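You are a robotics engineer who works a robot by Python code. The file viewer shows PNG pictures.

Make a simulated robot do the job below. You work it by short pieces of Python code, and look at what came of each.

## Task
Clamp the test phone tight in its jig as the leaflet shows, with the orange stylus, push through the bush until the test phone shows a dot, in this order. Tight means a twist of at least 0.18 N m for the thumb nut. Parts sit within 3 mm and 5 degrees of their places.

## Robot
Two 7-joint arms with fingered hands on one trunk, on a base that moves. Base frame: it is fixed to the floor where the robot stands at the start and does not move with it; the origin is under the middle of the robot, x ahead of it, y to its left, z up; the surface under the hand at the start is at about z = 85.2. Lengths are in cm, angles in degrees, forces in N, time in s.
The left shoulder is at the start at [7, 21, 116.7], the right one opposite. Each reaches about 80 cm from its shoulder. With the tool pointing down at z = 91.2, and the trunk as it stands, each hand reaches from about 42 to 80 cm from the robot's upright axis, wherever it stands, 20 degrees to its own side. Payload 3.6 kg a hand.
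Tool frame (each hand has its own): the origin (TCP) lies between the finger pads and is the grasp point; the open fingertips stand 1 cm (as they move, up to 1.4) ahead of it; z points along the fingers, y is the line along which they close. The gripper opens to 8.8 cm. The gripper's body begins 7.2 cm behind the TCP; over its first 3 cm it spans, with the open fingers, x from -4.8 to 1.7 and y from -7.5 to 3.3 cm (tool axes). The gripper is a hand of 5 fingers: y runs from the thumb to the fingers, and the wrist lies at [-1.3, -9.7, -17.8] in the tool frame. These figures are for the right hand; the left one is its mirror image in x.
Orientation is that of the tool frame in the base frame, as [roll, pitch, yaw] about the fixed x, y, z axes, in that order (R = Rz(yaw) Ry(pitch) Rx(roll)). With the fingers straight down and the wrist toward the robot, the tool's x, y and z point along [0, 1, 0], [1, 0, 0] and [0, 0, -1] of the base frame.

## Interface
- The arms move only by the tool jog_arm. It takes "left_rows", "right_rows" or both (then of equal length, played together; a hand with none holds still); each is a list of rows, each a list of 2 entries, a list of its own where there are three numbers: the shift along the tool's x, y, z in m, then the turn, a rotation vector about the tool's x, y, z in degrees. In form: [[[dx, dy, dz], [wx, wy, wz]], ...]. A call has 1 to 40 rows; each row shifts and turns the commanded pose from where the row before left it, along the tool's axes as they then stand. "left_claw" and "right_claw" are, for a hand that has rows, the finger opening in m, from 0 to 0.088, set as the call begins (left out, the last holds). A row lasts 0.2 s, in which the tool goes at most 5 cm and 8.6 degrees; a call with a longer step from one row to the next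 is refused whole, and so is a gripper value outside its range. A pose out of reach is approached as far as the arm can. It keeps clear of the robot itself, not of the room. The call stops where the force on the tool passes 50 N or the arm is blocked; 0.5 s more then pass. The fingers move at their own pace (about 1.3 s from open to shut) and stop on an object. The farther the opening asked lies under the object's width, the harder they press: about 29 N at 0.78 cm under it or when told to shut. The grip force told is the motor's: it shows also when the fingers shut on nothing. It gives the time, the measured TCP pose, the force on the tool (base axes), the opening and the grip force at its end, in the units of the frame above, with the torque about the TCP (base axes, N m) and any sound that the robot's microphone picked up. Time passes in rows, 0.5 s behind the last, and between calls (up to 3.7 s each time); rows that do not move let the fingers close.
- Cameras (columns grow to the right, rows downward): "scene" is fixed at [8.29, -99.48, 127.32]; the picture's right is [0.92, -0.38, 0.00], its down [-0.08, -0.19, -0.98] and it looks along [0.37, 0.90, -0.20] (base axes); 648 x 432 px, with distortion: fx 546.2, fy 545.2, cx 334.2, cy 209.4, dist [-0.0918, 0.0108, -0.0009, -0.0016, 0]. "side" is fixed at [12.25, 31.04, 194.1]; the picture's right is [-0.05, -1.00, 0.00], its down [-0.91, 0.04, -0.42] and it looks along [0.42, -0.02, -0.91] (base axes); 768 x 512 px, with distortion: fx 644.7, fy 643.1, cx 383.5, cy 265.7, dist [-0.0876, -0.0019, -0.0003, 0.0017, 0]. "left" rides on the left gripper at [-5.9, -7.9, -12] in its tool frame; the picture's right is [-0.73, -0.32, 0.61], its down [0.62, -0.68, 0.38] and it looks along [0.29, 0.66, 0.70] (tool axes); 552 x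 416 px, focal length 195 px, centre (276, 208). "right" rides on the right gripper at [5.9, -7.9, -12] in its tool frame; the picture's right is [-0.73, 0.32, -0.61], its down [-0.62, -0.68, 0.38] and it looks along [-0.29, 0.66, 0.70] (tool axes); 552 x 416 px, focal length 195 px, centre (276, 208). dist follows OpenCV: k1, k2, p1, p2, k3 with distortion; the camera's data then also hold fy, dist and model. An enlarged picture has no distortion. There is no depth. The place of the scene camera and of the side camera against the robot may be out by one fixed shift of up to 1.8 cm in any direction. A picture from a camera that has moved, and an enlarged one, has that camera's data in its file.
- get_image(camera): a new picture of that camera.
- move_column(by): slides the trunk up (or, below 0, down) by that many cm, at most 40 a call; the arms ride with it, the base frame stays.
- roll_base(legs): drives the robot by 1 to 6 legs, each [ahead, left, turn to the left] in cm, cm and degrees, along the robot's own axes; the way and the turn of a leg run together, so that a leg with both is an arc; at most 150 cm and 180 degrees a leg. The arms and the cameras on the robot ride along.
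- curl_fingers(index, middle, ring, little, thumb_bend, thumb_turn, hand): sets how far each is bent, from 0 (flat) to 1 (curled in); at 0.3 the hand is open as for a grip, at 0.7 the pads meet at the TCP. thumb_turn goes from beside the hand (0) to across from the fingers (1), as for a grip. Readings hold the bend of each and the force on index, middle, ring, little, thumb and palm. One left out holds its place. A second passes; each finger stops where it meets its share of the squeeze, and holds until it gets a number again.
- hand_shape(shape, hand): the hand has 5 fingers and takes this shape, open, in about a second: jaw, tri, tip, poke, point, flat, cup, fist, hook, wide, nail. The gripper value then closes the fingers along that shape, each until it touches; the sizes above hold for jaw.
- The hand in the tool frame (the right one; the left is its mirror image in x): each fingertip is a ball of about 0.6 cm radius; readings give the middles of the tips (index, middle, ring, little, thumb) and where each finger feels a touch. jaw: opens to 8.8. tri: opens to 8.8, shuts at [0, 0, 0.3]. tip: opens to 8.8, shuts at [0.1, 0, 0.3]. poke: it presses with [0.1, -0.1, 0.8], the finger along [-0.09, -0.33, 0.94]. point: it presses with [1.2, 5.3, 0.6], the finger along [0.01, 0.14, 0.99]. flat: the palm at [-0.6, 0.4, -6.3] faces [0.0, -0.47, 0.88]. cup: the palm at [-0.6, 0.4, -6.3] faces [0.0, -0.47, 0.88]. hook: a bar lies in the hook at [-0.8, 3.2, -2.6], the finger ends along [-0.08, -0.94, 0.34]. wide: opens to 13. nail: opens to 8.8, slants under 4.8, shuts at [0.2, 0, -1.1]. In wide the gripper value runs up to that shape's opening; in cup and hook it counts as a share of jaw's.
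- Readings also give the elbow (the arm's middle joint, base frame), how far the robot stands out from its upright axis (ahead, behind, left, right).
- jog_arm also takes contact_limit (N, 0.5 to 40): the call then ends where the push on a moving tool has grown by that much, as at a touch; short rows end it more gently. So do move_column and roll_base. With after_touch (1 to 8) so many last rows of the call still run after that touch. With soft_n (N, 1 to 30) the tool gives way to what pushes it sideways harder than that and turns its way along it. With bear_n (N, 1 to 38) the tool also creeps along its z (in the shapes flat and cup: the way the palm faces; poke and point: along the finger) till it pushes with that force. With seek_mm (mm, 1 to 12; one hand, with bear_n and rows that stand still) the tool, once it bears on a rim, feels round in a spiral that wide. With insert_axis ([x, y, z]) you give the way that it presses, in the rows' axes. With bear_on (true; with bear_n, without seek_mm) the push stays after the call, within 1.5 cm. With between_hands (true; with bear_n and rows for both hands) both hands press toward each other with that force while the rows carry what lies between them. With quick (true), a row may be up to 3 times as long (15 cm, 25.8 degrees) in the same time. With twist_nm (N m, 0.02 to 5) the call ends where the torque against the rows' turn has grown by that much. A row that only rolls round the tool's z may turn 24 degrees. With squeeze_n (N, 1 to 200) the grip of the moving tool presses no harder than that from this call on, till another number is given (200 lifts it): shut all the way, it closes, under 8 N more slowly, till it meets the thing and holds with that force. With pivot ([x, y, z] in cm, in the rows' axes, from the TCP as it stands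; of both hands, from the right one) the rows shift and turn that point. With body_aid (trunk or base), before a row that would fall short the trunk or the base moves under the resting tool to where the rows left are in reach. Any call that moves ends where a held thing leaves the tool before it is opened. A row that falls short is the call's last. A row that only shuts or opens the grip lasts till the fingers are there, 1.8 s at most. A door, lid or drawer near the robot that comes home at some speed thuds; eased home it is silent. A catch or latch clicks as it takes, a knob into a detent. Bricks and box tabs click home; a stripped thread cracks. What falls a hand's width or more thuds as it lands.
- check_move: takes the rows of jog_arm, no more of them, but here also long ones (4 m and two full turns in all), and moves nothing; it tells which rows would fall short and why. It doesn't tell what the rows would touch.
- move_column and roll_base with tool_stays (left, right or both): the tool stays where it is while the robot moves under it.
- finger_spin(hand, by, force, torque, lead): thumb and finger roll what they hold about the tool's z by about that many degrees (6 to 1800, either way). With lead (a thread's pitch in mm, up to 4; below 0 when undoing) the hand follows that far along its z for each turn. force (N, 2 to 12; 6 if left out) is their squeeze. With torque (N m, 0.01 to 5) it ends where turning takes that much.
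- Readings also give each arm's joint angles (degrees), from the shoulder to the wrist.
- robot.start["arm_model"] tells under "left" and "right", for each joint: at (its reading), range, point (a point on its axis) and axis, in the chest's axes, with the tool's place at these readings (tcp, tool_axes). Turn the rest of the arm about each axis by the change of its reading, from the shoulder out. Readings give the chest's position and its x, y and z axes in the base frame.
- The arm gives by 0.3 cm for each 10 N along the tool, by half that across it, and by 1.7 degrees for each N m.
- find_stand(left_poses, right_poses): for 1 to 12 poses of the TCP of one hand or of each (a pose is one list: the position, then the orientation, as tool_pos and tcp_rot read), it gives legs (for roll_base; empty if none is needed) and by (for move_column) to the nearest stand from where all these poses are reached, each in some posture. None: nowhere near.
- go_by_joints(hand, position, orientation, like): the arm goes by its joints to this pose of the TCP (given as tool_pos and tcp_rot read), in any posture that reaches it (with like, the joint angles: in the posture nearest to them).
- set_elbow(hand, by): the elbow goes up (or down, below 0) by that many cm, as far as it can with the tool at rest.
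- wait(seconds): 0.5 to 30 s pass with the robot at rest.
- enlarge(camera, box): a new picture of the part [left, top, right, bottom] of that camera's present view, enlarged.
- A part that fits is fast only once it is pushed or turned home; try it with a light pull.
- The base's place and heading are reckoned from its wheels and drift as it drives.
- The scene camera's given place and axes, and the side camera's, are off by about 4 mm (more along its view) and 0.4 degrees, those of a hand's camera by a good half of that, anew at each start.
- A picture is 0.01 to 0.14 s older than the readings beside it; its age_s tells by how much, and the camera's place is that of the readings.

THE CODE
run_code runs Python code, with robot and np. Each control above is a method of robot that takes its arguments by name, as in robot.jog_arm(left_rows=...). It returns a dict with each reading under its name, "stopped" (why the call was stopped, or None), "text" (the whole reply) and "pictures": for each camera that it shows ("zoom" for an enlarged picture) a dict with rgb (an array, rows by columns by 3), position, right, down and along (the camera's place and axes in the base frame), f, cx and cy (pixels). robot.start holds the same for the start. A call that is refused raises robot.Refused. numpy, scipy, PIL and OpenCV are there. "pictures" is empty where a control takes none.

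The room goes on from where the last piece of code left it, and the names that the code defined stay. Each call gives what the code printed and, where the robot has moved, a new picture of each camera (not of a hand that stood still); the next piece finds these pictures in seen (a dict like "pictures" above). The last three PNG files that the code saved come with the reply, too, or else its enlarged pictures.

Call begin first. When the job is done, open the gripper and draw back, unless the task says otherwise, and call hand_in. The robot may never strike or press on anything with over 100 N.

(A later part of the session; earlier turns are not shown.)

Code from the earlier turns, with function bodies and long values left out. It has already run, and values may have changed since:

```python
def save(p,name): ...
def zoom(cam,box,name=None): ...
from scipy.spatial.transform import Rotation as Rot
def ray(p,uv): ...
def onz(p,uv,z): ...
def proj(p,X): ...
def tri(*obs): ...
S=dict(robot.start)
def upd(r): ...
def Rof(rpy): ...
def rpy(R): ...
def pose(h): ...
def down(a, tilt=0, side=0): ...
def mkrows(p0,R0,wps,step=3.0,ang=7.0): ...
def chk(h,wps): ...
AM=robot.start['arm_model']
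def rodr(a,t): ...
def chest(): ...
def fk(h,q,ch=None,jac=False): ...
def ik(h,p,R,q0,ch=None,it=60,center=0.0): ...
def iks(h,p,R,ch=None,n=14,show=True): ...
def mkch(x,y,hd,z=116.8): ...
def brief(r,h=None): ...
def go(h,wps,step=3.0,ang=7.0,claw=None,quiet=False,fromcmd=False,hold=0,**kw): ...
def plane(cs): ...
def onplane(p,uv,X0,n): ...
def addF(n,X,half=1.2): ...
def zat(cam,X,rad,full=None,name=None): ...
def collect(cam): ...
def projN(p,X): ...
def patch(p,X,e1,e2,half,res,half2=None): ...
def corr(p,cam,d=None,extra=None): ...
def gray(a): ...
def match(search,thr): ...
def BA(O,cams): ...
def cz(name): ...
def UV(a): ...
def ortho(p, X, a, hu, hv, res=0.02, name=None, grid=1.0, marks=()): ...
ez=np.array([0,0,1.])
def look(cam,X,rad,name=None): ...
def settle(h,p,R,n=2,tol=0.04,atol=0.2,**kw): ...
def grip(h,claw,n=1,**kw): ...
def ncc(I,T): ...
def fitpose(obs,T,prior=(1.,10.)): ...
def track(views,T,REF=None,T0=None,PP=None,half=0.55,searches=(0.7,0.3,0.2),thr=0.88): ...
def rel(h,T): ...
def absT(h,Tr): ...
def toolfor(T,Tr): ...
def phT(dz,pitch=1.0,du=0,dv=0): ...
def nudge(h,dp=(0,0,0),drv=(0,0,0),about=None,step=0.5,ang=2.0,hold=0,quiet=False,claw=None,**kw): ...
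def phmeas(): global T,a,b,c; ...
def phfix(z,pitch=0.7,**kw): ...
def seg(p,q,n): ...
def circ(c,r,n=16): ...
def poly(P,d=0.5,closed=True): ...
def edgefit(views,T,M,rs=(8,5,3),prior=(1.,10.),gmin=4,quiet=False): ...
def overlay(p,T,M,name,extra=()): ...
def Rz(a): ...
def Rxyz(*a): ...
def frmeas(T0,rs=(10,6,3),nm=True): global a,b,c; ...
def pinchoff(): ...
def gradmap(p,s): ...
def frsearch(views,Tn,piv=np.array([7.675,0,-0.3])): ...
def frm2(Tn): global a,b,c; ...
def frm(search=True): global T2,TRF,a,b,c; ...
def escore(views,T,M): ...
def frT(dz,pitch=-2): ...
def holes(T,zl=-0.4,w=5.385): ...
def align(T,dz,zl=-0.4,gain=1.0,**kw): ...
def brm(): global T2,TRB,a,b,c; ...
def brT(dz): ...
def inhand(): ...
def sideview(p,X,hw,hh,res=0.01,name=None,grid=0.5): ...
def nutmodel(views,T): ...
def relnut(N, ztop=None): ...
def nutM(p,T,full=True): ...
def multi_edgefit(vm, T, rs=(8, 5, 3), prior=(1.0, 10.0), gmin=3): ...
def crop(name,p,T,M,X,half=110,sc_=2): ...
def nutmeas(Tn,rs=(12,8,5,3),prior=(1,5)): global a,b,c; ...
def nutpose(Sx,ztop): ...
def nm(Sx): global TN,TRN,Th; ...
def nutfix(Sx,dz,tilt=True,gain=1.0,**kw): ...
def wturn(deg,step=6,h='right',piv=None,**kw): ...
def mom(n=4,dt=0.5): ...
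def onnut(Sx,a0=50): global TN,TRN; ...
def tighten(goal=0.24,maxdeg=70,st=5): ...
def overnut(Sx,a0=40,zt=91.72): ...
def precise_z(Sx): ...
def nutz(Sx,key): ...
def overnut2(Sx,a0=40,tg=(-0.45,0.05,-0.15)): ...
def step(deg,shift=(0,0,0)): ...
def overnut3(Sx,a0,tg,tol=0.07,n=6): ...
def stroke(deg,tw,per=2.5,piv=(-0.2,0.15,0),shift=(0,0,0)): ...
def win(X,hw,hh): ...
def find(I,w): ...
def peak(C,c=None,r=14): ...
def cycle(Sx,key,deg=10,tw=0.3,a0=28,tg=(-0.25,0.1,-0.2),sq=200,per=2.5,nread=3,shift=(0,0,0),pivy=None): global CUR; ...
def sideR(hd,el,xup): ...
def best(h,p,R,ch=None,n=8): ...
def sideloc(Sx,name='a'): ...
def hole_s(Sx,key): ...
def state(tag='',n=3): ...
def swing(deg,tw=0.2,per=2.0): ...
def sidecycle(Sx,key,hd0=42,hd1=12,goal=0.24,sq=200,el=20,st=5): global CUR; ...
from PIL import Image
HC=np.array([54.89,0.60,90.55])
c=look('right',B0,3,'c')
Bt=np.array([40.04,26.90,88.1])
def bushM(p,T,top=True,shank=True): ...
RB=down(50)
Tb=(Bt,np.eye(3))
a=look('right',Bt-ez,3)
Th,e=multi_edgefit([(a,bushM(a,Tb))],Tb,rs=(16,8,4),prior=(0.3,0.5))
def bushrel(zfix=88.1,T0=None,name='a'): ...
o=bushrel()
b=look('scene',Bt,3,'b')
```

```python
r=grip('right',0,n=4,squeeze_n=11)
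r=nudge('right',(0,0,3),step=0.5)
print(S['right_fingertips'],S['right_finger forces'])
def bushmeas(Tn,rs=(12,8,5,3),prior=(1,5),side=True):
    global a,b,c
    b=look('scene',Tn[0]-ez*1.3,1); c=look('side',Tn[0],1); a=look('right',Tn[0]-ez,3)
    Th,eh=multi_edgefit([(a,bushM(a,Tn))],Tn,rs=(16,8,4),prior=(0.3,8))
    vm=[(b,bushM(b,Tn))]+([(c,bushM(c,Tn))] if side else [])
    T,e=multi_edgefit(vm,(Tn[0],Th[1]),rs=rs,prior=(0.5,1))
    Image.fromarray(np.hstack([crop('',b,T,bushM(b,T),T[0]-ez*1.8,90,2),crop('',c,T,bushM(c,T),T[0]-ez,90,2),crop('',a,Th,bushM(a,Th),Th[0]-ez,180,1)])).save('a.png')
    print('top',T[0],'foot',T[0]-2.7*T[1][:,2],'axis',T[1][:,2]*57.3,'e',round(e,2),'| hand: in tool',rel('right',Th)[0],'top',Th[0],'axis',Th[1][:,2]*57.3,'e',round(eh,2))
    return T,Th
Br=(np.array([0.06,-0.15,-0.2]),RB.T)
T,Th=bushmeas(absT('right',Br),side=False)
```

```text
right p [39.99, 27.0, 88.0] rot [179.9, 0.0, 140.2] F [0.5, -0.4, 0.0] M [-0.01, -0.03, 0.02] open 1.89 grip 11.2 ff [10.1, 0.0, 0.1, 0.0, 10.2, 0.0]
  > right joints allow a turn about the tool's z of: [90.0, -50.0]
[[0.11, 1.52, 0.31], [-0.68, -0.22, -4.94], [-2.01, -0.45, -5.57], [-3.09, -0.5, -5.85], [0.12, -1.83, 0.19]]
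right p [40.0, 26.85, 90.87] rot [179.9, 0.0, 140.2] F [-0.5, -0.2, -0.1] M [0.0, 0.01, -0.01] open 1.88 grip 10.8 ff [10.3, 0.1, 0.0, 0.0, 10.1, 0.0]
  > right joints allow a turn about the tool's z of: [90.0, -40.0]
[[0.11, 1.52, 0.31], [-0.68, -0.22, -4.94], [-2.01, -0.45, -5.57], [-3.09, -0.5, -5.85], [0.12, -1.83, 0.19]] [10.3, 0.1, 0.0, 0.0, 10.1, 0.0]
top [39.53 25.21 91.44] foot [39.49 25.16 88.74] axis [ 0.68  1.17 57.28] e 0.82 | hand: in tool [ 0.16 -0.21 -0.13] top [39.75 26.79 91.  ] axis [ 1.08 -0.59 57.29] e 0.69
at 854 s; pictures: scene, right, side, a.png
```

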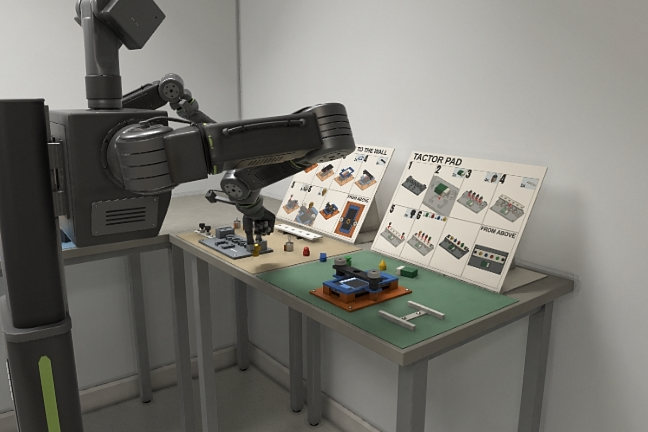

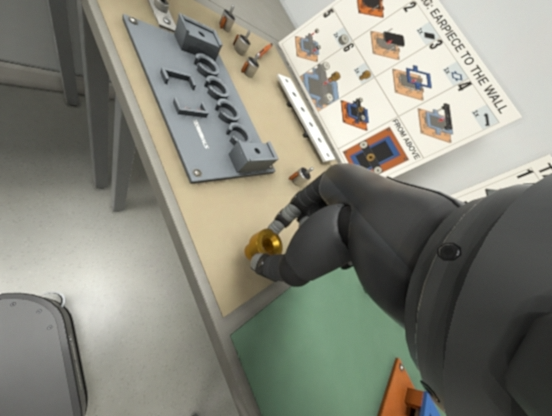

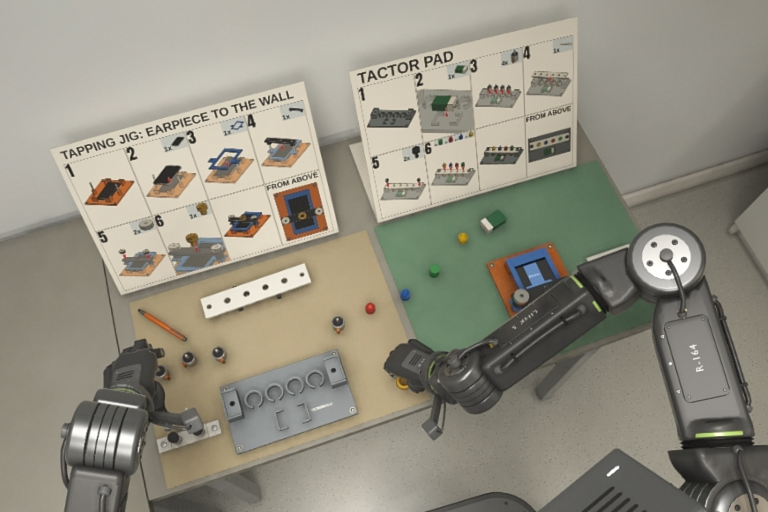

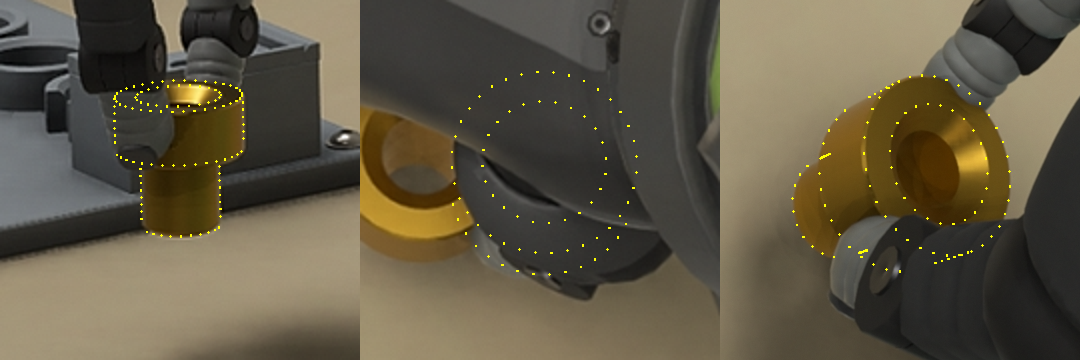

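```python
Br=rel('right',Th); Br=(np.array([0.1,-0.17,-0.13]),Br[1])
# hole centre now
c=look('side',HC,1); b=look('scene',HC,1)
Mh=circ((0,0,0),0.84,40)
Tq,e=multi_edgefit([(c,Mh),(b,Mh)],(HC,np.eye(3)),rs=(6,4,3),prior=(0.2,0.2)); print('hole',Tq[0],e)
Image.fromarray(np.hstack([crop('',b,Tq,Mh,HC,60,3),crop('',c,Tq,Mh,HC,60,3)])).save('b.png')
pH=HC+ez*(2.7+2.0)-RB@Br[0]
r=go('right',[(np.r_[41,25.5,97],RB),(np.r_[pH[:2],97.5],RB),(pH,RB)],step=1.5,ang=4)
T,Th=bushmeas(absT('right',Br))
```

```text
hole [54.91  0.57 90.53] 0.4357978401815954
right p [55.08, 0.52, 95.15] rot [180.0, -0.1, 139.8] F [-0.1, -0.5, -0.9] M [0.01, 0.02, 0.01] open 1.85 grip 10.9 ff [10.2, 0.0, 0.0, 0.1, 10.2, 0.1]
  > right joints allow a turn about the tool's z of: [140.0, -100.0]
top [55.17  0.53 95.14] foot [55.06  0.43 92.45] axis [ 2.2   2.17 57.22] e 0.7 | hand: in tool [-0.03 -0.13 -0.15] top [55.02  0.4  95.3 ] axis [ 0.56  0.   57.3 ] e 0.8
at 860 s; pictures: scene, right, side, b.png, a.png
```

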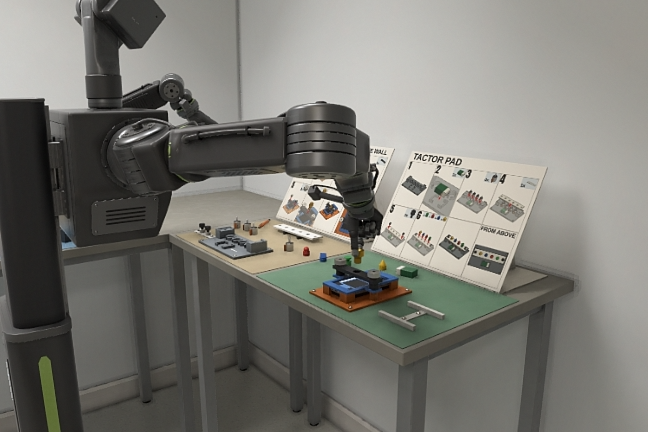

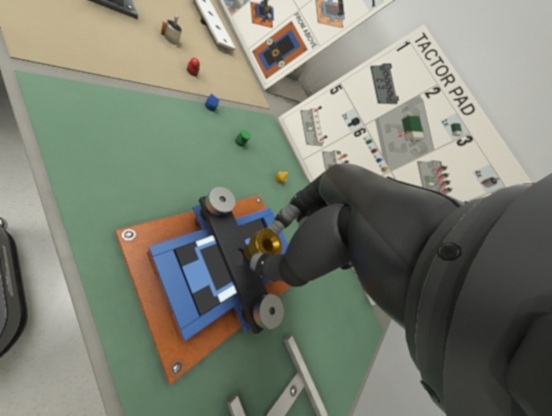

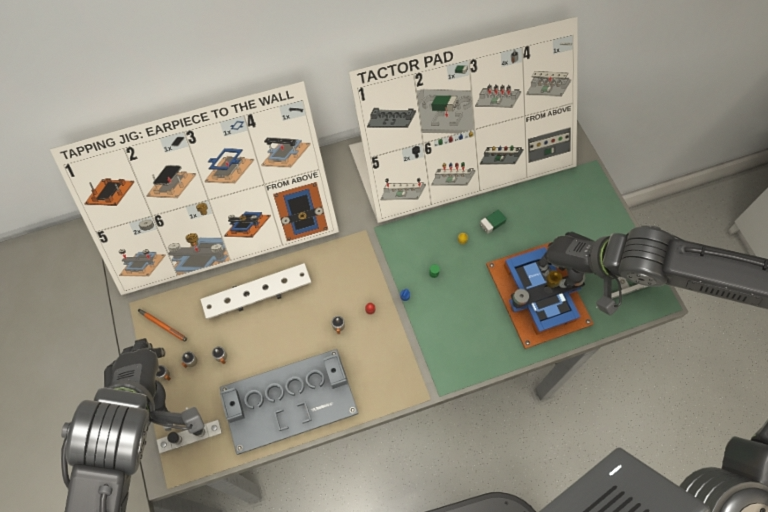

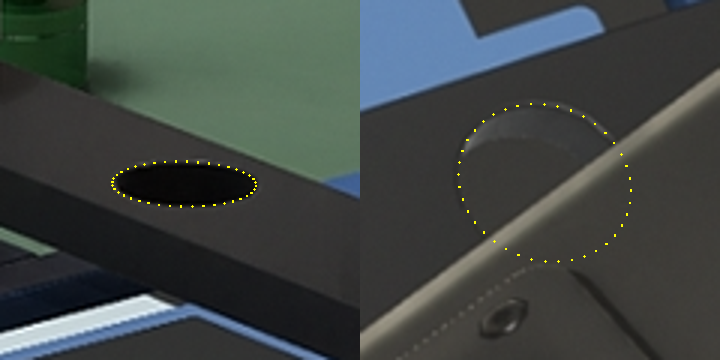

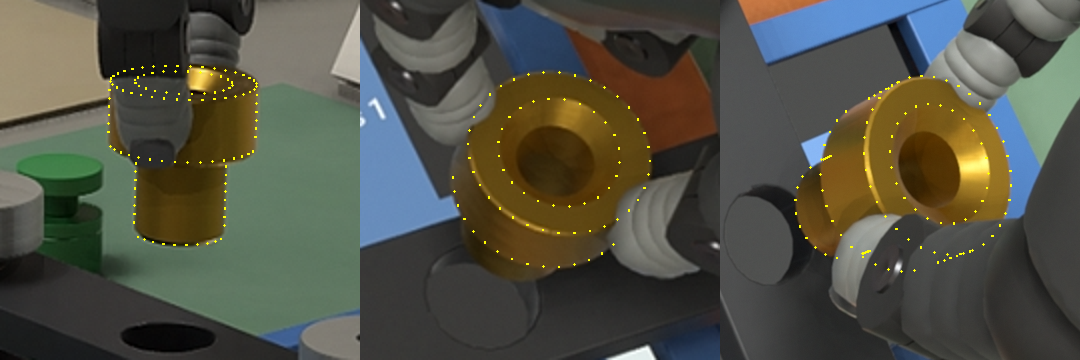

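```python
def bushM(p,T,top=True,shank=True):
    vd=T[1].T@(T[0]-p['position']); vh=vd*[1,1,0]; vh/=np.linalg.norm(vh); s_=np.array([-vh[1],vh[0],0]); el=np.degrees(np.arctan2(-vd[2],np.hypot(vd[0],vd[1])))
    M=[]
    if top: M+=circ((0,0,0),1.27,36)+circ((0,0,0),0.85,24)
    M+=[m for m in circ((0,0,-1.1),1.28,36) if m[0]@vh<-0.3]
    if el<60:
        for k in(-1,1):
            M+=seg(k*s_*1.28-ez*0.1,k*s_*1.28-ez*1.0,6)
            z0=1.1+np.tan(np.radians(max(el,0)))*1.02+0.05
            if shank and z0<2.4: M+=seg(k*s_*0.785-ez*z0,k*s_*0.785-ez*2.6,8)
    if shank and el<68:
        sh=1.6/np.tan(np.radians(max(el,1)))
        M+=[m for m in circ((0,0,-2.7),0.78,40) if m[0]@vh<-0.15 and np.linalg.norm(m[0][:2]-vh[:2]*sh)>1.38]
    return M
HC=np.array([54.90,0.585,90.54])
T,Th=bushmeas(T,rs=(6,4,3))
def bushfix(T,hfoot,gain=1.,tilt=True,**kw):
    ax=T[1][:,2]; foot=T[0]-2.7*ax; rv=np.degrees(np.cross(ax,ez))*(0.7 if tilt else 0)
    d=HC+ez*hfoot-foot; d[:2]*=gain; print('move',d,'turn',rv)
    p0,R0=pose('right'); r=nudge('right',d,rv,about=foot,step=0.3,quiet=True,**kw)
    Rn=Rot.from_rotvec(rv,degrees=True).as_matrix()@T[1]
    return (foot+d+2.7*Rn[:,2],Rn),r
Tn,r=bushfix(T,0.45,contact_limit=3)
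T,Th=bushmeas(Tn)
```

```text
top [55.15  0.54 95.15] foot [55.11  0.53 92.45] axis [ 0.86  0.08 57.29] e 0.74 | hand: in tool [-0.08 -0.04 -0.07] top [55.11  0.43 95.22] axis [ 1.72  0.23 57.27] e 1.04
move [-0.21  0.05 -1.46] turn [ 0.05 -0.6   0.  ]
top [54.81  0.63 93.73] foot [54.77  0.63 91.03] axis [ 0.87  0.08 57.29] e 0.66 | hand: in tool [ 0.   -0.19 -0.12] top [54.76  0.49 93.73] axis [ 1.27  0.56 57.28] e 0.67
at 862 s; pictures: scene, right, side, a.png
```

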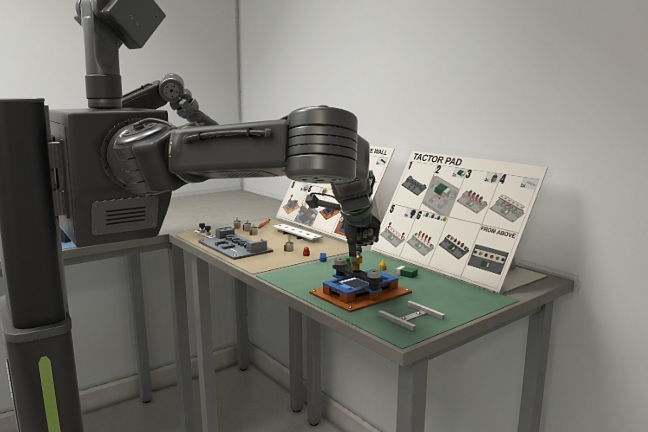

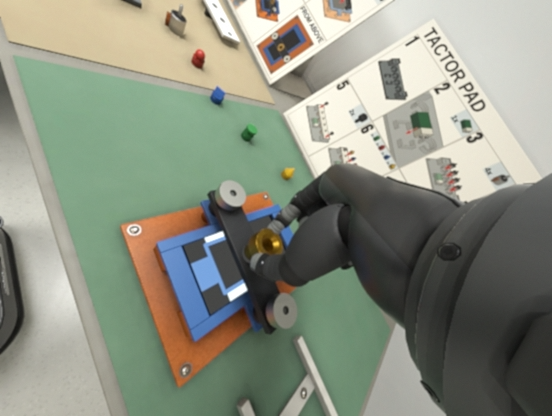

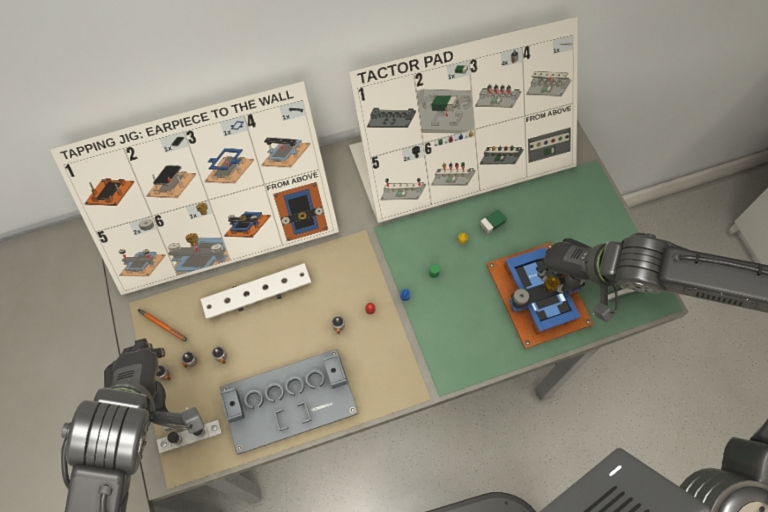

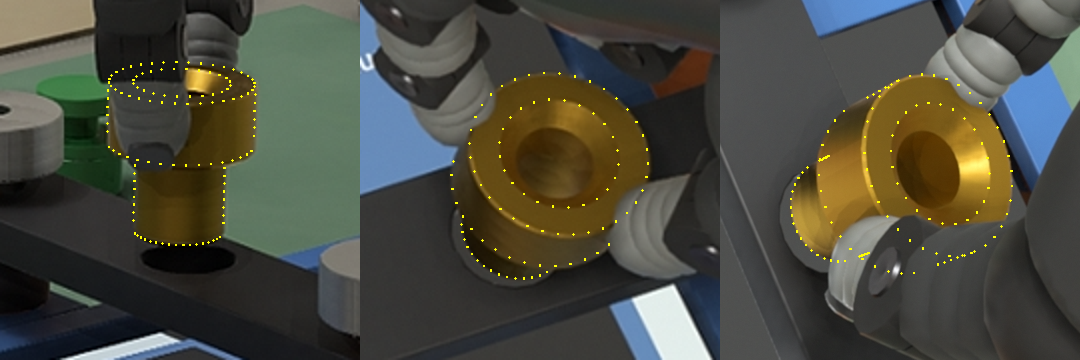

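```python
for i in range(5):
    Tn,r=bushfix(T,0.28,gain=0.6,tilt=False,contact_limit=3)
    T,Th=bushmeas(Tn)
    foot=T[0]-2.7*T[1][:,2]
    if np.linalg.norm((foot-HC)[:2])<0.06: break
p0,R0=pose('right')
r=upd(robot.jog_arm(right_rows=[[list(map(float,R0.T@(-ez*0.001))),[0,0,0]]]*8,contact_limit=2.0)); brief(r,'right')
T,Th=bushmeas((T[0]+pose('right')[0]-p0,T[1]))
```

```text
move [ 0.08 -0.02 -0.21] turn [ 0. -0.  0.]
top [54.91  0.67 93.46] foot [54.87  0.66 90.76] axis [ 0.99  0.29 57.29] e 0.51 | hand: in tool [ 0.06  0.01 -0.12] top [54.95  0.72 93.39] axis [ 1.44  0.1  57.28] e 0.56
move [ 0.02 -0.05  0.06] turn [ 0. -0.  0.]
top [54.99  0.52 93.52] foot [54.97  0.51 90.82] axis [ 0.39  0.21 57.3 ] e 0.7 | hand: in tool [ 0.07  0.01 -0.2 ] top [54.91  0.57 93.63] axis [-0.17  0.48 57.3 ] e 0.63
move [-0.04  0.04  0.  ] turn [ 0. -0.  0.]
top [54.82  0.63 93.55] foot [54.78  0.65 90.85] axis [ 1.   -0.33 57.29] e 0.49 | hand: in tool [ 0.05  0.02 -0.08] top [54.82  0.69 93.54] axis [ 1.7   0.05 57.27] e 0.6
move [ 0.07 -0.04 -0.03] turn [-0. -0.  0.]
top [54.87  0.58 93.5 ] foot [54.84  0.58 90.8 ] axis [ 0.66 -0.09 57.3 ] e 0.72 | hand: in tool [ 0.11 -0.09 -0.1 ] top [54.89  0.63 93.48] axis [ 1.63  0.07 57.28] e 0.41
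move [0.04 0.   0.02] turn [-0. -0.  0.]
top [54.96  0.61 93.51] foot [54.94  0.61 90.81] axis [ 0.62  0.   57.3 ] e 0.69 | hand: in tool [0.08 0.05 0.03] top [55.    0.65 93.43] axis [ 1.48  0.17 57.28] e 0.54
right p [54.98, 0.67, 92.64] rot [179.8, 0.4, 139.8] F [0.2, -0.1, -0.6] M [0.0, 0.01, -0.01] open 1.71 grip 11.0 ff [10.1, 0.0, 0.0, 0.0, 10.1, 0.0]
  > right joints allow a turn about the tool's z of: [140.0, -110.0]
top [54.95  0.62 92.69] foot [54.98  0.56 89.99] axis [-0.56  1.26 57.28] e 0.75 | hand: in tool [-0.06 -0.15 -0.12] top [54.93  0.52 92.76] axis [-0.9  -1.89 57.26] e 1.28
at 867 s; pictures: scene, right, side, a.png
```

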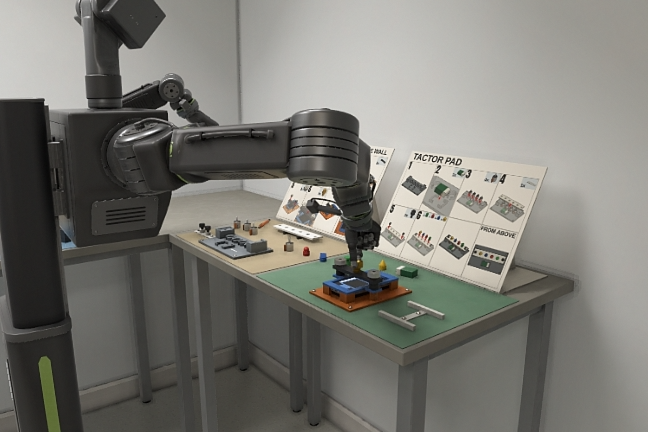

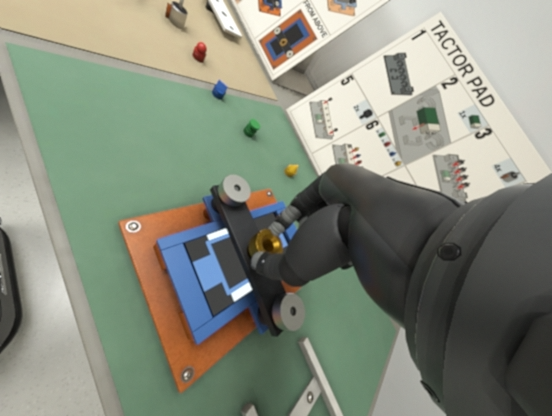

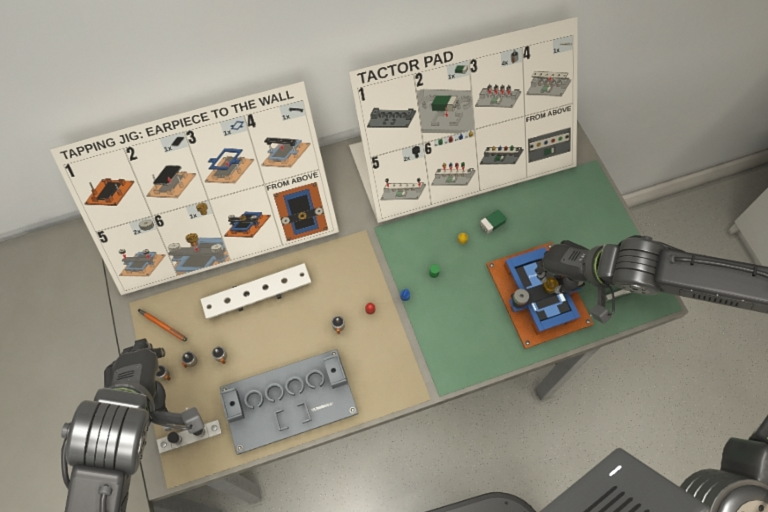

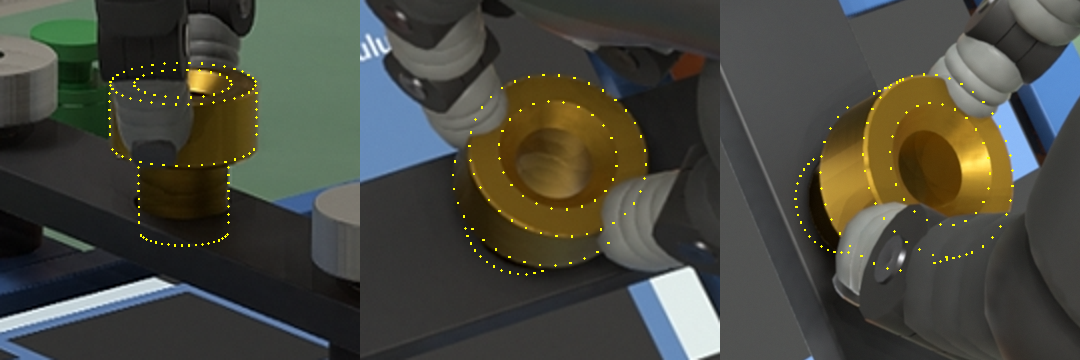

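```python
p0,R0=pose('right')
r=upd(robot.jog_arm(right_rows=[[list(map(float,R0.T@(-ez*0.001))),[0,0,0]]]*13,contact_limit=3.0)); brief(r,'right')
bushM0=bushM
def bushM(p,T,top=True,shank=False): return bushM0(p,T,top,False)
T,Th=bushmeas((T[0]+pose('right')[0]-p0,T[1]))
```

```text
STOPPED: stopped in row 13 (right hand): the force on the tool changed by as much as was asked; the commanded pose now lies on the row's line, as far along as the tool got
right p [54.89, 0.75, 91.56] rot [179.8, 0.4, 139.7] F [0.8, 0.4, 0.7] M [0.03, 0.0, -0.02] open 1.53 grip 10.6 ff [10.2, 0.0, 0.0, 0.1, 9.1, 0.0]
  > right joints allow a turn about the tool's z of: [150.0, -120.0]
  > heard: snap
  > stopped in row 13 (right hand): the force on the tool changed by as much as was asked; the commanded pose now lies on the row's line, as far along as the tool got
top [54.94  0.57 91.64] foot [54.9   0.43 88.95] axis [ 0.83  3.11 57.21] e 0.89 | hand: in tool [-0.17  0.03 -0.06] top [55.04  0.66 91.62] axis [ 1.3  -0.22 57.28] e 0.87
at 871 s; pictures: scene, right, side, a.png
```

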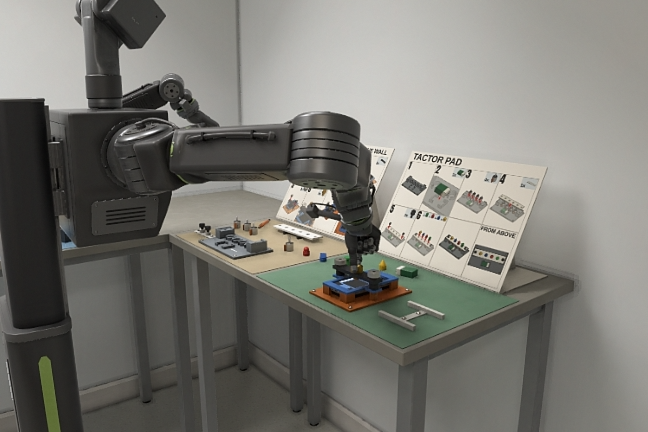

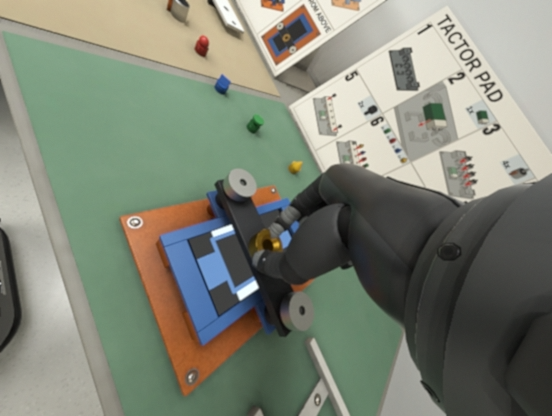

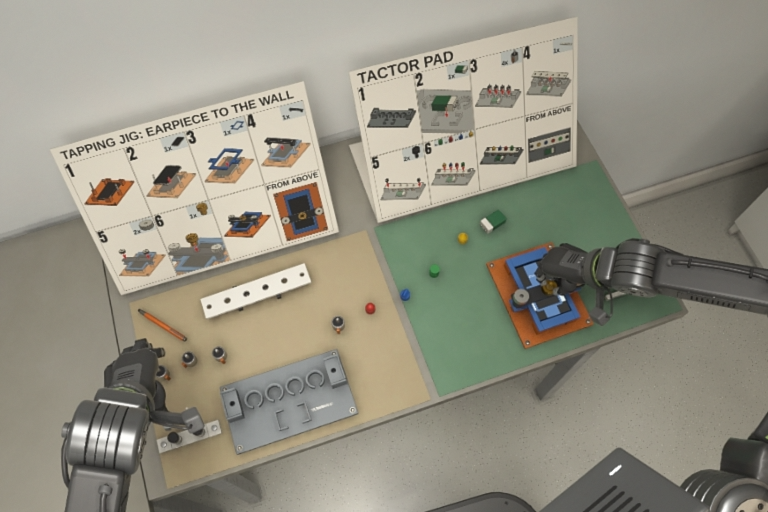

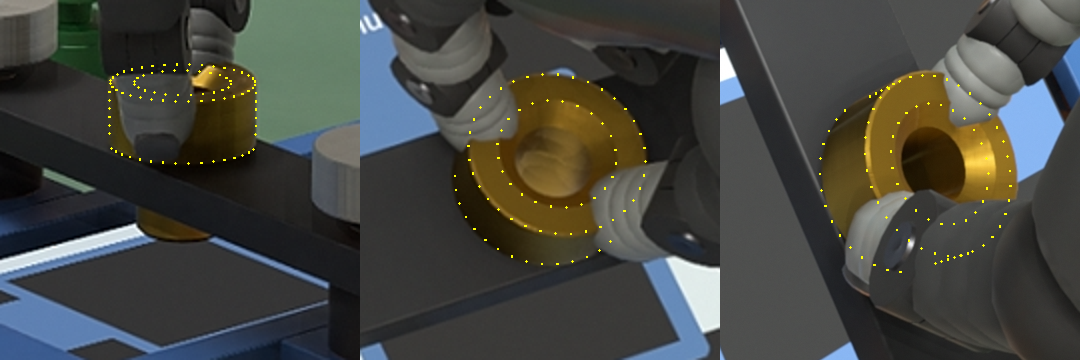

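```python
r=grip('right',4.0,n=5)
r=nudge('right',(0,0,6),step=0.6,contact_limit=5)
Tb=(np.array([54.9,0.585,91.64]),np.eye(3))
b=look('scene',Tb[0]-ez,1); c=look('side',Tb[0],1); a=look('right',Tb[0],8,'c')
T,e=multi_edgefit([(b,bushM(b,Tb)),(c,bushM(c,Tb))],Tb,rs=(6,4,3),prior=(0.3,1)); print(T[0],T[1][:,2]*57.3,e)
Image.fromarray(np.hstack([crop('',b,T,bushM(b,T),T[0]-ez,90,2),crop('',c,T,bushM(c,T),T[0]-ez,90,2)])).save('a.png')
BUSH=T[0].copy()
s1=look('side',np.array([52.5,69,85.8]),8,'b')
```

```text
right p [55.01, 0.55, 91.61] rot [179.8, 0.4, 139.7] F [-0.1, 0.4, 0.3] M [0.03, 0.0, -0.02] open 3.94 grip 0.1 ff [0.0, 0.0, 0.1, 0.1, 0.0, 0.0]
  > right joints allow a turn about the tool's z of: [150.0, -120.0]
[[0.01, 2.61, 0.44], [-0.72, -0.35, -4.05], [-2.11, -0.62, -4.71], [-3.0, -0.72, -5.2], [0.17, -2.68, 0.14]]
right p [54.92, 0.56, 97.61] rot [179.8, 0.5, 139.8] F [-0.9, 0.3, -0.4] M [0.02, -0.02, -0.02] open 3.94 grip 0.2 ff [0.0, 0.0, 0.0, 0.0, 0.0, 0.1]
  > right joints allow a turn about the tool's z of: [130.0, -100.0]
[54.92  0.59 91.72] [-0.79 -0.59 57.29] 0.4247360809494496
at 876 s; pictures: scene, right, side, c.png, a.png, b.png
```

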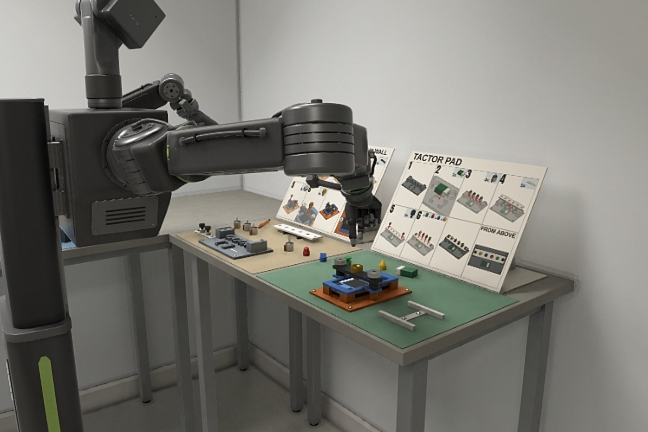

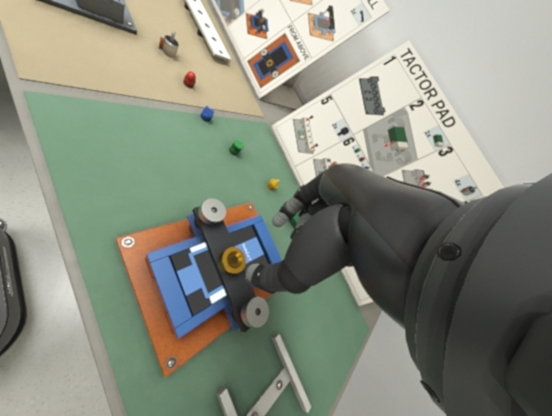

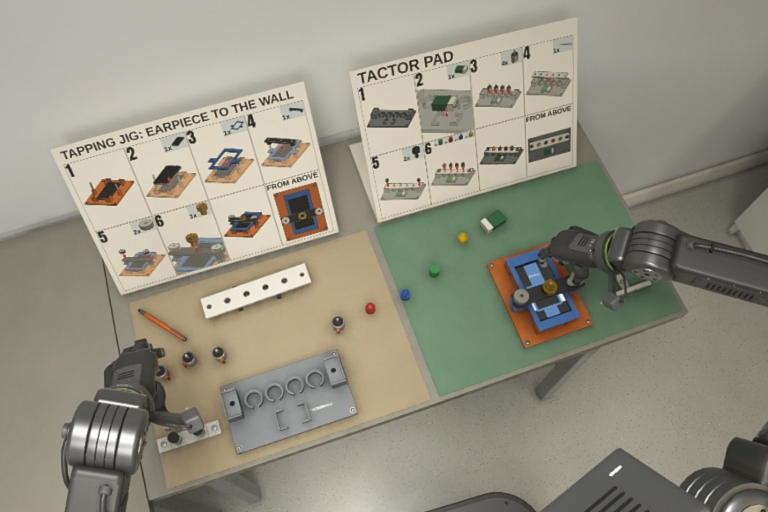

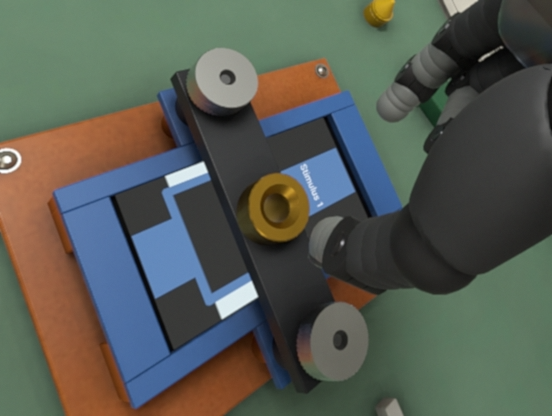

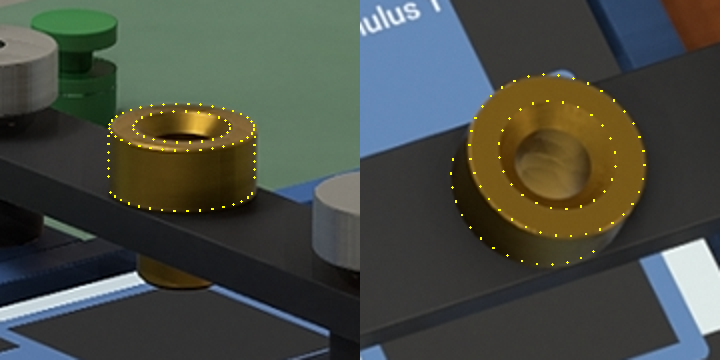

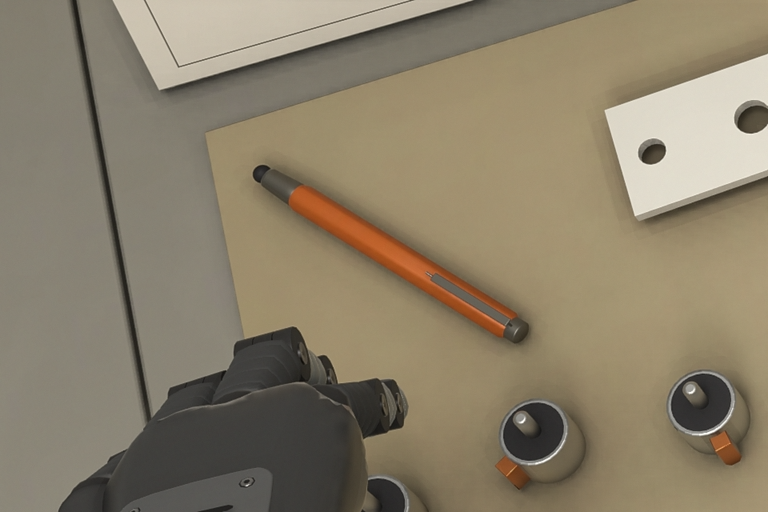

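```python
r=go('right',[(np.array([52,-6,104.]),RB),(np.array([48,-28,106.]),down(20))],step=3,ang=5)
print(S['right_joint angles'],S['right_elbow'])
X0=np.array([52.5,69,85.8])
s1=look('side',X0,8); s2=look('scene',X0,8,'b')
ortho(s1,X0,0,12,12,res=0.025,name='a',grid=1)
l1=robot.get_image(camera='left')['pictures']['left']; Image.fromarray(l1['rgb']).save('c.png')
```

```text
right p [48.16, -28.18, 105.87] rot [-180.0, -0.5, 109.9] F [1.1, 0.1, 0.0] M [0.01, 0.0, -0.01] open 3.94 grip 0.1 ff [0.0, 0.1, 0.0, 0.0, 0.1, 0.1]
  > right joints allow a turn about the tool's z of: [140.0, -40.0]
[109.6, 113.1, -90.7, 118.7, 92.8, -71.9, -1.0] [12.57, -38.87, 114.15]
at 879 s; pictures: scene, right, side, b.png, a.png, c.png
```

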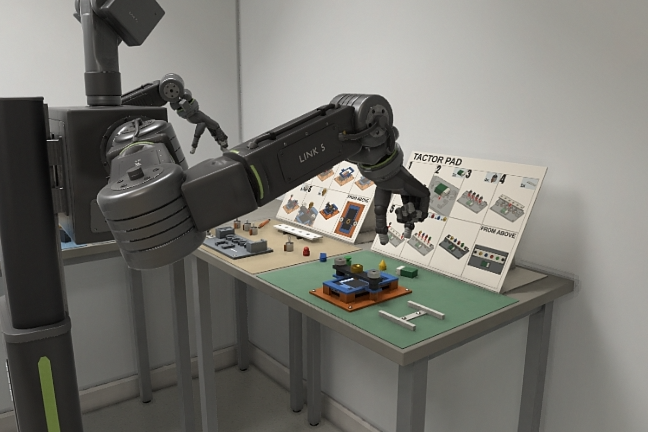

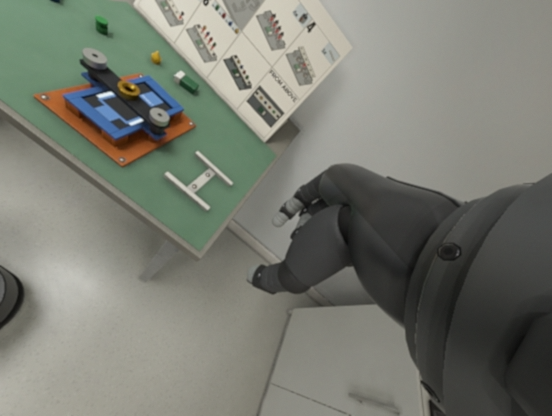

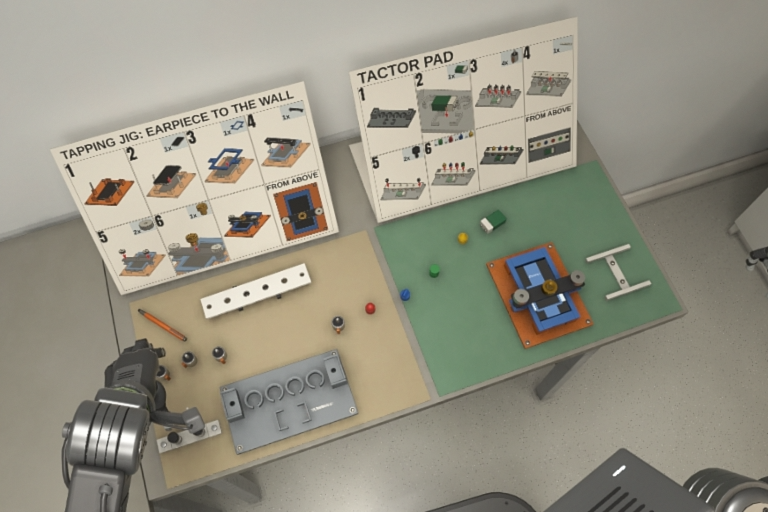

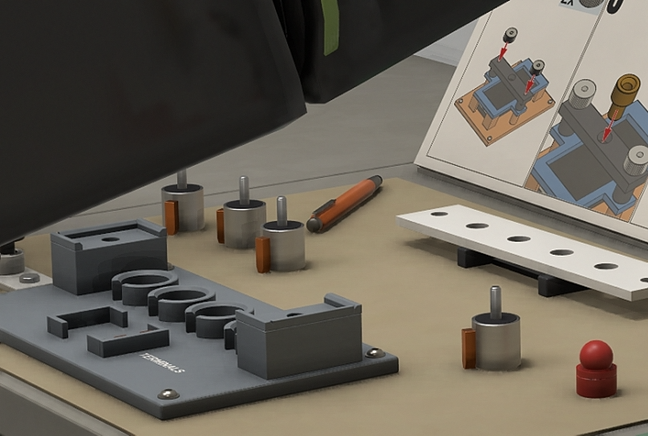

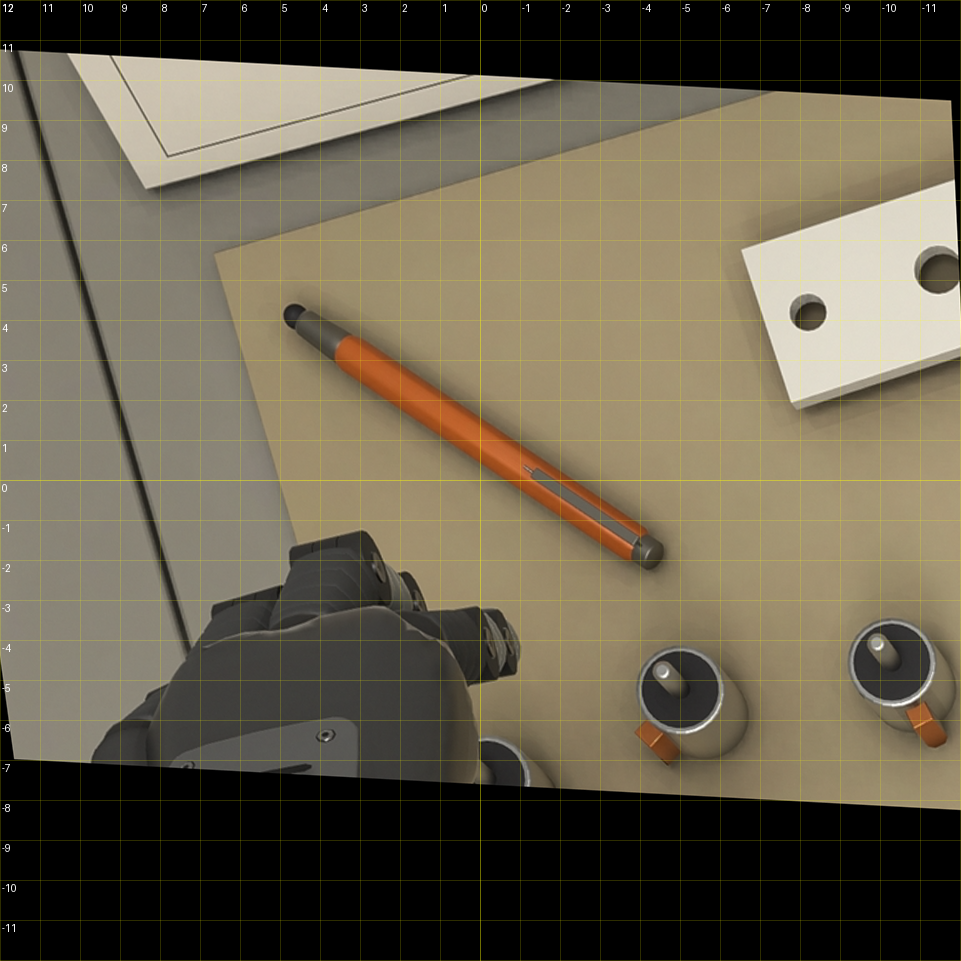

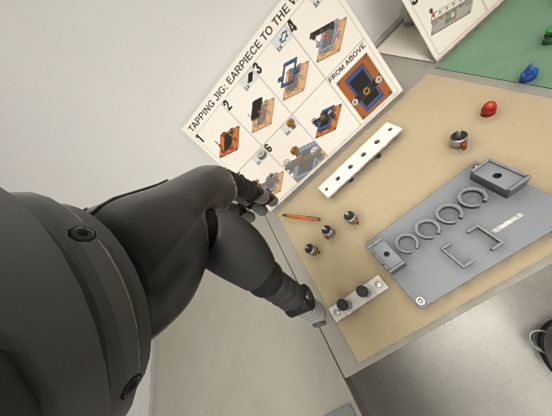

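```python
print(tri((s1,(261,173.5)),(s2,(378,180.5))), tri((s1,(517,330.5)),(s2,(314,226))))
print('motor shaft tops',tri((s1,(521,418)),(s2,(244,179))),tri((s1,(690,387)),(s2,(282,198))))
STIP=np.array([56.75,73.9,85.75]); SEND=np.array([50.55,64.45,85.75]); sa=(STIP-SEND)/np.linalg.norm(STIP-SEND); SH=np.degrees(np.arctan2(sa[1],sa[0])); print(SH)
G=STIP-sa*7.2
def pickR(t):
    # fingers lean toward the stylus tip by t degrees
    z=-ez*np.cos(np.radians(t))+sa*np.sin(np.radians(t)); y=np.array([sa[1],-sa[0],0]); return np.c_[np.cross(y,z),y,z]
print(np.array(AM['left']['range']).T)
for t in [0,20,35,45]:
    print('pick',t,best('left',G+ez*0.4,pickR(t)))
for el in [0,20,35,45]:
    for hd in [-110,-90,-70,-50,-30]:
        print('ins',el,hd,best('left',BUSH+ez*3.4,sideR(hd,el,0),n=6))
```

```text
(array([56.67, 73.66, 85.73]), array([0.04, 0.04])) (array([50.72, 64.81, 85.69]), array([0., 0.]))
motor shaft tops (array([46.75, 63.5 , 88.86]), array([0., 0.])) (array([47.44, 58.28, 88.94]), array([0., 0.]))
56.731734273516665
[[ -66.  -23. -147.    2. -164.  -81. -172.]
 [ 170.  147.  147.  144.  164.   81.  172.]]
pick 0 [([68.0, 43.0, -62.0, 25.0, -72.0, 69.0, 103.0], 12, [23.0, 56.0, 110.0]), ([83.0, 22.0, 125.0, 25.0, -78.0, -75.0, -103.0], 6, [28.0, 52.0, 112.0])]
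pick 20 [([45.0, 54.0, -39.0, 63.0, -97.0, 52.0, 118.0], 29, [15.0, 59.0, 105.0]), ([92.0, 6.0, 125.0, 63.0, -64.0, -65.0, -139.0], 16, [33.0, 45.0, 117.0])]
pick 35 [([28.0, 51.0, -20.0, 77.0, -119.0, 46.0, 121.0], 35, [11.0, 58.0, 101.0]), ([86.0, -4.0, 115.0, 77.0, -38.0, -68.0, -154.0], 13, [35.0, 39.0, 114.0])]
pick 45 [([20.0, 45.0, -9.0, 82.0, -132.0, 43.0, 118.0], 32, [10.0, 55.0, 97.0]), ([25.0, 13.0, 28.0, 83.0, 30.0, -64.0, -94.0], 17, [18.0, 44.0, 92.0])]
ins 0 -110 [([35.0, -7.0, -37.0, 64.0, -79.0, 50.0, -172.0], 0, [25.0, 32.0, 94.0])]
ins 0 -90 [([39.0, 8.0, -65.0, 83.0, -88.0, 6.0, -144.0], 28, [24.0, 39.0, 94.0])]
ins 0 -70 [([7.0, -15.0, -34.0, 92.0, -150.0, 20.0, -127.0], 8, [13.0, 25.0, 89.0])]
ins 0 -50 []
ins 0 -30 []
ins 20 -110 [([50.0, 6.0, -62.0, 74.0, -83.0, 36.0, -156.0], 16, [29.0, 38.0, 99.0])]
ins 20 -90 [([40.0, 7.0, -60.0, 91.0, -138.0, 30.0, -106.0], 26, [25.0, 38.0, 95.0])]
ins 20 -70 []
ins 20 -50 []
ins 20 -30 []
ins 35 -110 [([64.0, 9.0, -78.0, 79.0, -94.0, 32.0, -138.0], 32, [32.0, 40.0, 105.0])]
ins 35 -90 [([55.0, 9.0, -73.0, 93.0, -145.0, 40.0, -90.0], 19, [30.0, 40.0, 101.0])]
ins 35 -70 []
ins 35 -50 [([102.0, -14.0, -124.0, 97.0, -152.0, 69.0, 10.0], 9, [35.0, 29.0, 122.0])]
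ins 35 -30 []
ins 45 -110 [([71.0, 8.0, -84.0, 81.0, -103.0, 35.0, -128.0], 31, [33.0, 40.0, 108.0])]
ins 45 -90 [([71.0, 9.0, -87.0, 93.0, -143.0, 43.0, -79.0], 21, [33.0, 41.0, 108.0])]
ins 45 -70 [([94.0, -1.0, -113.0, 97.0, -152.0, 54.0, -26.0], 12, [36.0, 36.0, 118.0])]
ins 45 -50 [([102.0, -14.0, -120.0, 94.0, -140.0, 68.0, -5.0], 9, [35.0, 29.0, 122.0])]
ins 45 -30 []
at 879 s; pictures: none, as the robot has not moved
```

```python
STIP=np.array([56.80,73.87,85.73]); SEND=np.array([50.55,64.50,85.72]); sa=(STIP-SEND)*[1,1,0]; sa/=np.linalg.norm(sa); print(np.degrees(np.arctan2(sa[1],sa[0])),np.linalg.norm(STIP-SEND))
G=STIP-sa*7.0; RP=pickR(30); print(G)
qp,e,m=ik('left',G+ez*0.4,RP,[50,50,-45,72,75,-48,-65],center=6,it=90); print('pick',qp,e,m,fk('left',qp)[2][3])
PRE=G+np.array([-4,-4,16])
q1,e,m=ik('left',PRE,RP,[70,55,-60,90,90,-55,-60],center=6,it=90); print('pre',q1,e,m,fk('left',q1)[2][3])
q0=np.array(S['left_joint angles'])
for s_ in np.linspace(0,1,11):
    o=fk('left',q0+(q1-q0)*s_); print(round(s_,2),o[0].round(0),'z axis',o[1][:,2].round(1),'elbow',o[2][3].round(0),'wrist',o[2][5].round(0))
print(pose('left'))
```

```text
56.29582368841201 11.263192265072993
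[52.92 68.05 85.73]
pick [ 42.34  59.4  -45.28  72.12  78.14 -39.07 -57.05] 1.6402267562942477e-14 41.933685175954935 [ 12.31  60.13 105.95]
pre [ 68.53  77.4  -64.2   97.47  80.51 -49.42 -36.03] 2.2588030570758033e-14 31.579162306934776 [  7.37  63.11 115.22]
0.0 [ 35.  59. 111.] z axis [-0.  0. -1.] elbow [ -1.  63. 117.] wrist [ 25.  58. 129.]
0.1 [ 36.  60. 110.] z axis [ 0.  0. -1.] elbow [ -1.  63. 116.] wrist [ 26.  60. 128.]
0.2 [ 37.  61. 109.] z axis [ 0.  0. -1.] elbow [ -1.  63. 116.] wrist [ 26.  61. 126.]
0.3 [ 38.  62. 107.] z axis [ 0.1  0.1 -1. ] elbow [ -0.  63. 115.] wrist [ 27.  62. 125.]
0.4 [ 39.  62. 106.] z axis [ 0.1  0.1 -1. ] elbow [  1.  63. 114.] wrist [ 28.  63. 123.]
0.5 [ 41.  62. 105.] z axis [ 0.1  0.1 -1. ] elbow [  2.  63. 114.] wrist [ 30.  63. 122.]
0.6 [ 42.  63. 104.] z axis [ 0.1  0.2 -1. ] elbow [  3.  63. 113.] wrist [ 31.  63. 120.]
0.7 [ 44.  63. 103.] z axis [ 0.2  0.2 -1. ] elbow [  4.  63. 113.] wrist [ 33.  63. 119.]
0.8 [ 46.  63. 102.] z axis [ 0.2  0.3 -0.9] elbow [  5.  63. 114.] wrist [ 34.  63. 119.]
0.9 [ 48.  63. 102.] z axis [ 0.2  0.3 -0.9] elbow [  6.  63. 114.] wrist [ 35.  63. 118.]
1.0 [ 49.  64. 102.] z axis [ 0.3  0.4 -0.9] elbow [  7.  63. 115.] wrist [ 37.  63. 118.]
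(array([ 35.08,  59.7 , 111.12]), array([[-0.22,  0.98, -0.  ],
       [ 0.98,  0.22, -0.  ],
       [ 0.  , -0.  , -1.  ]]))
at 879 s; pictures: none, as the robot has not moved
```

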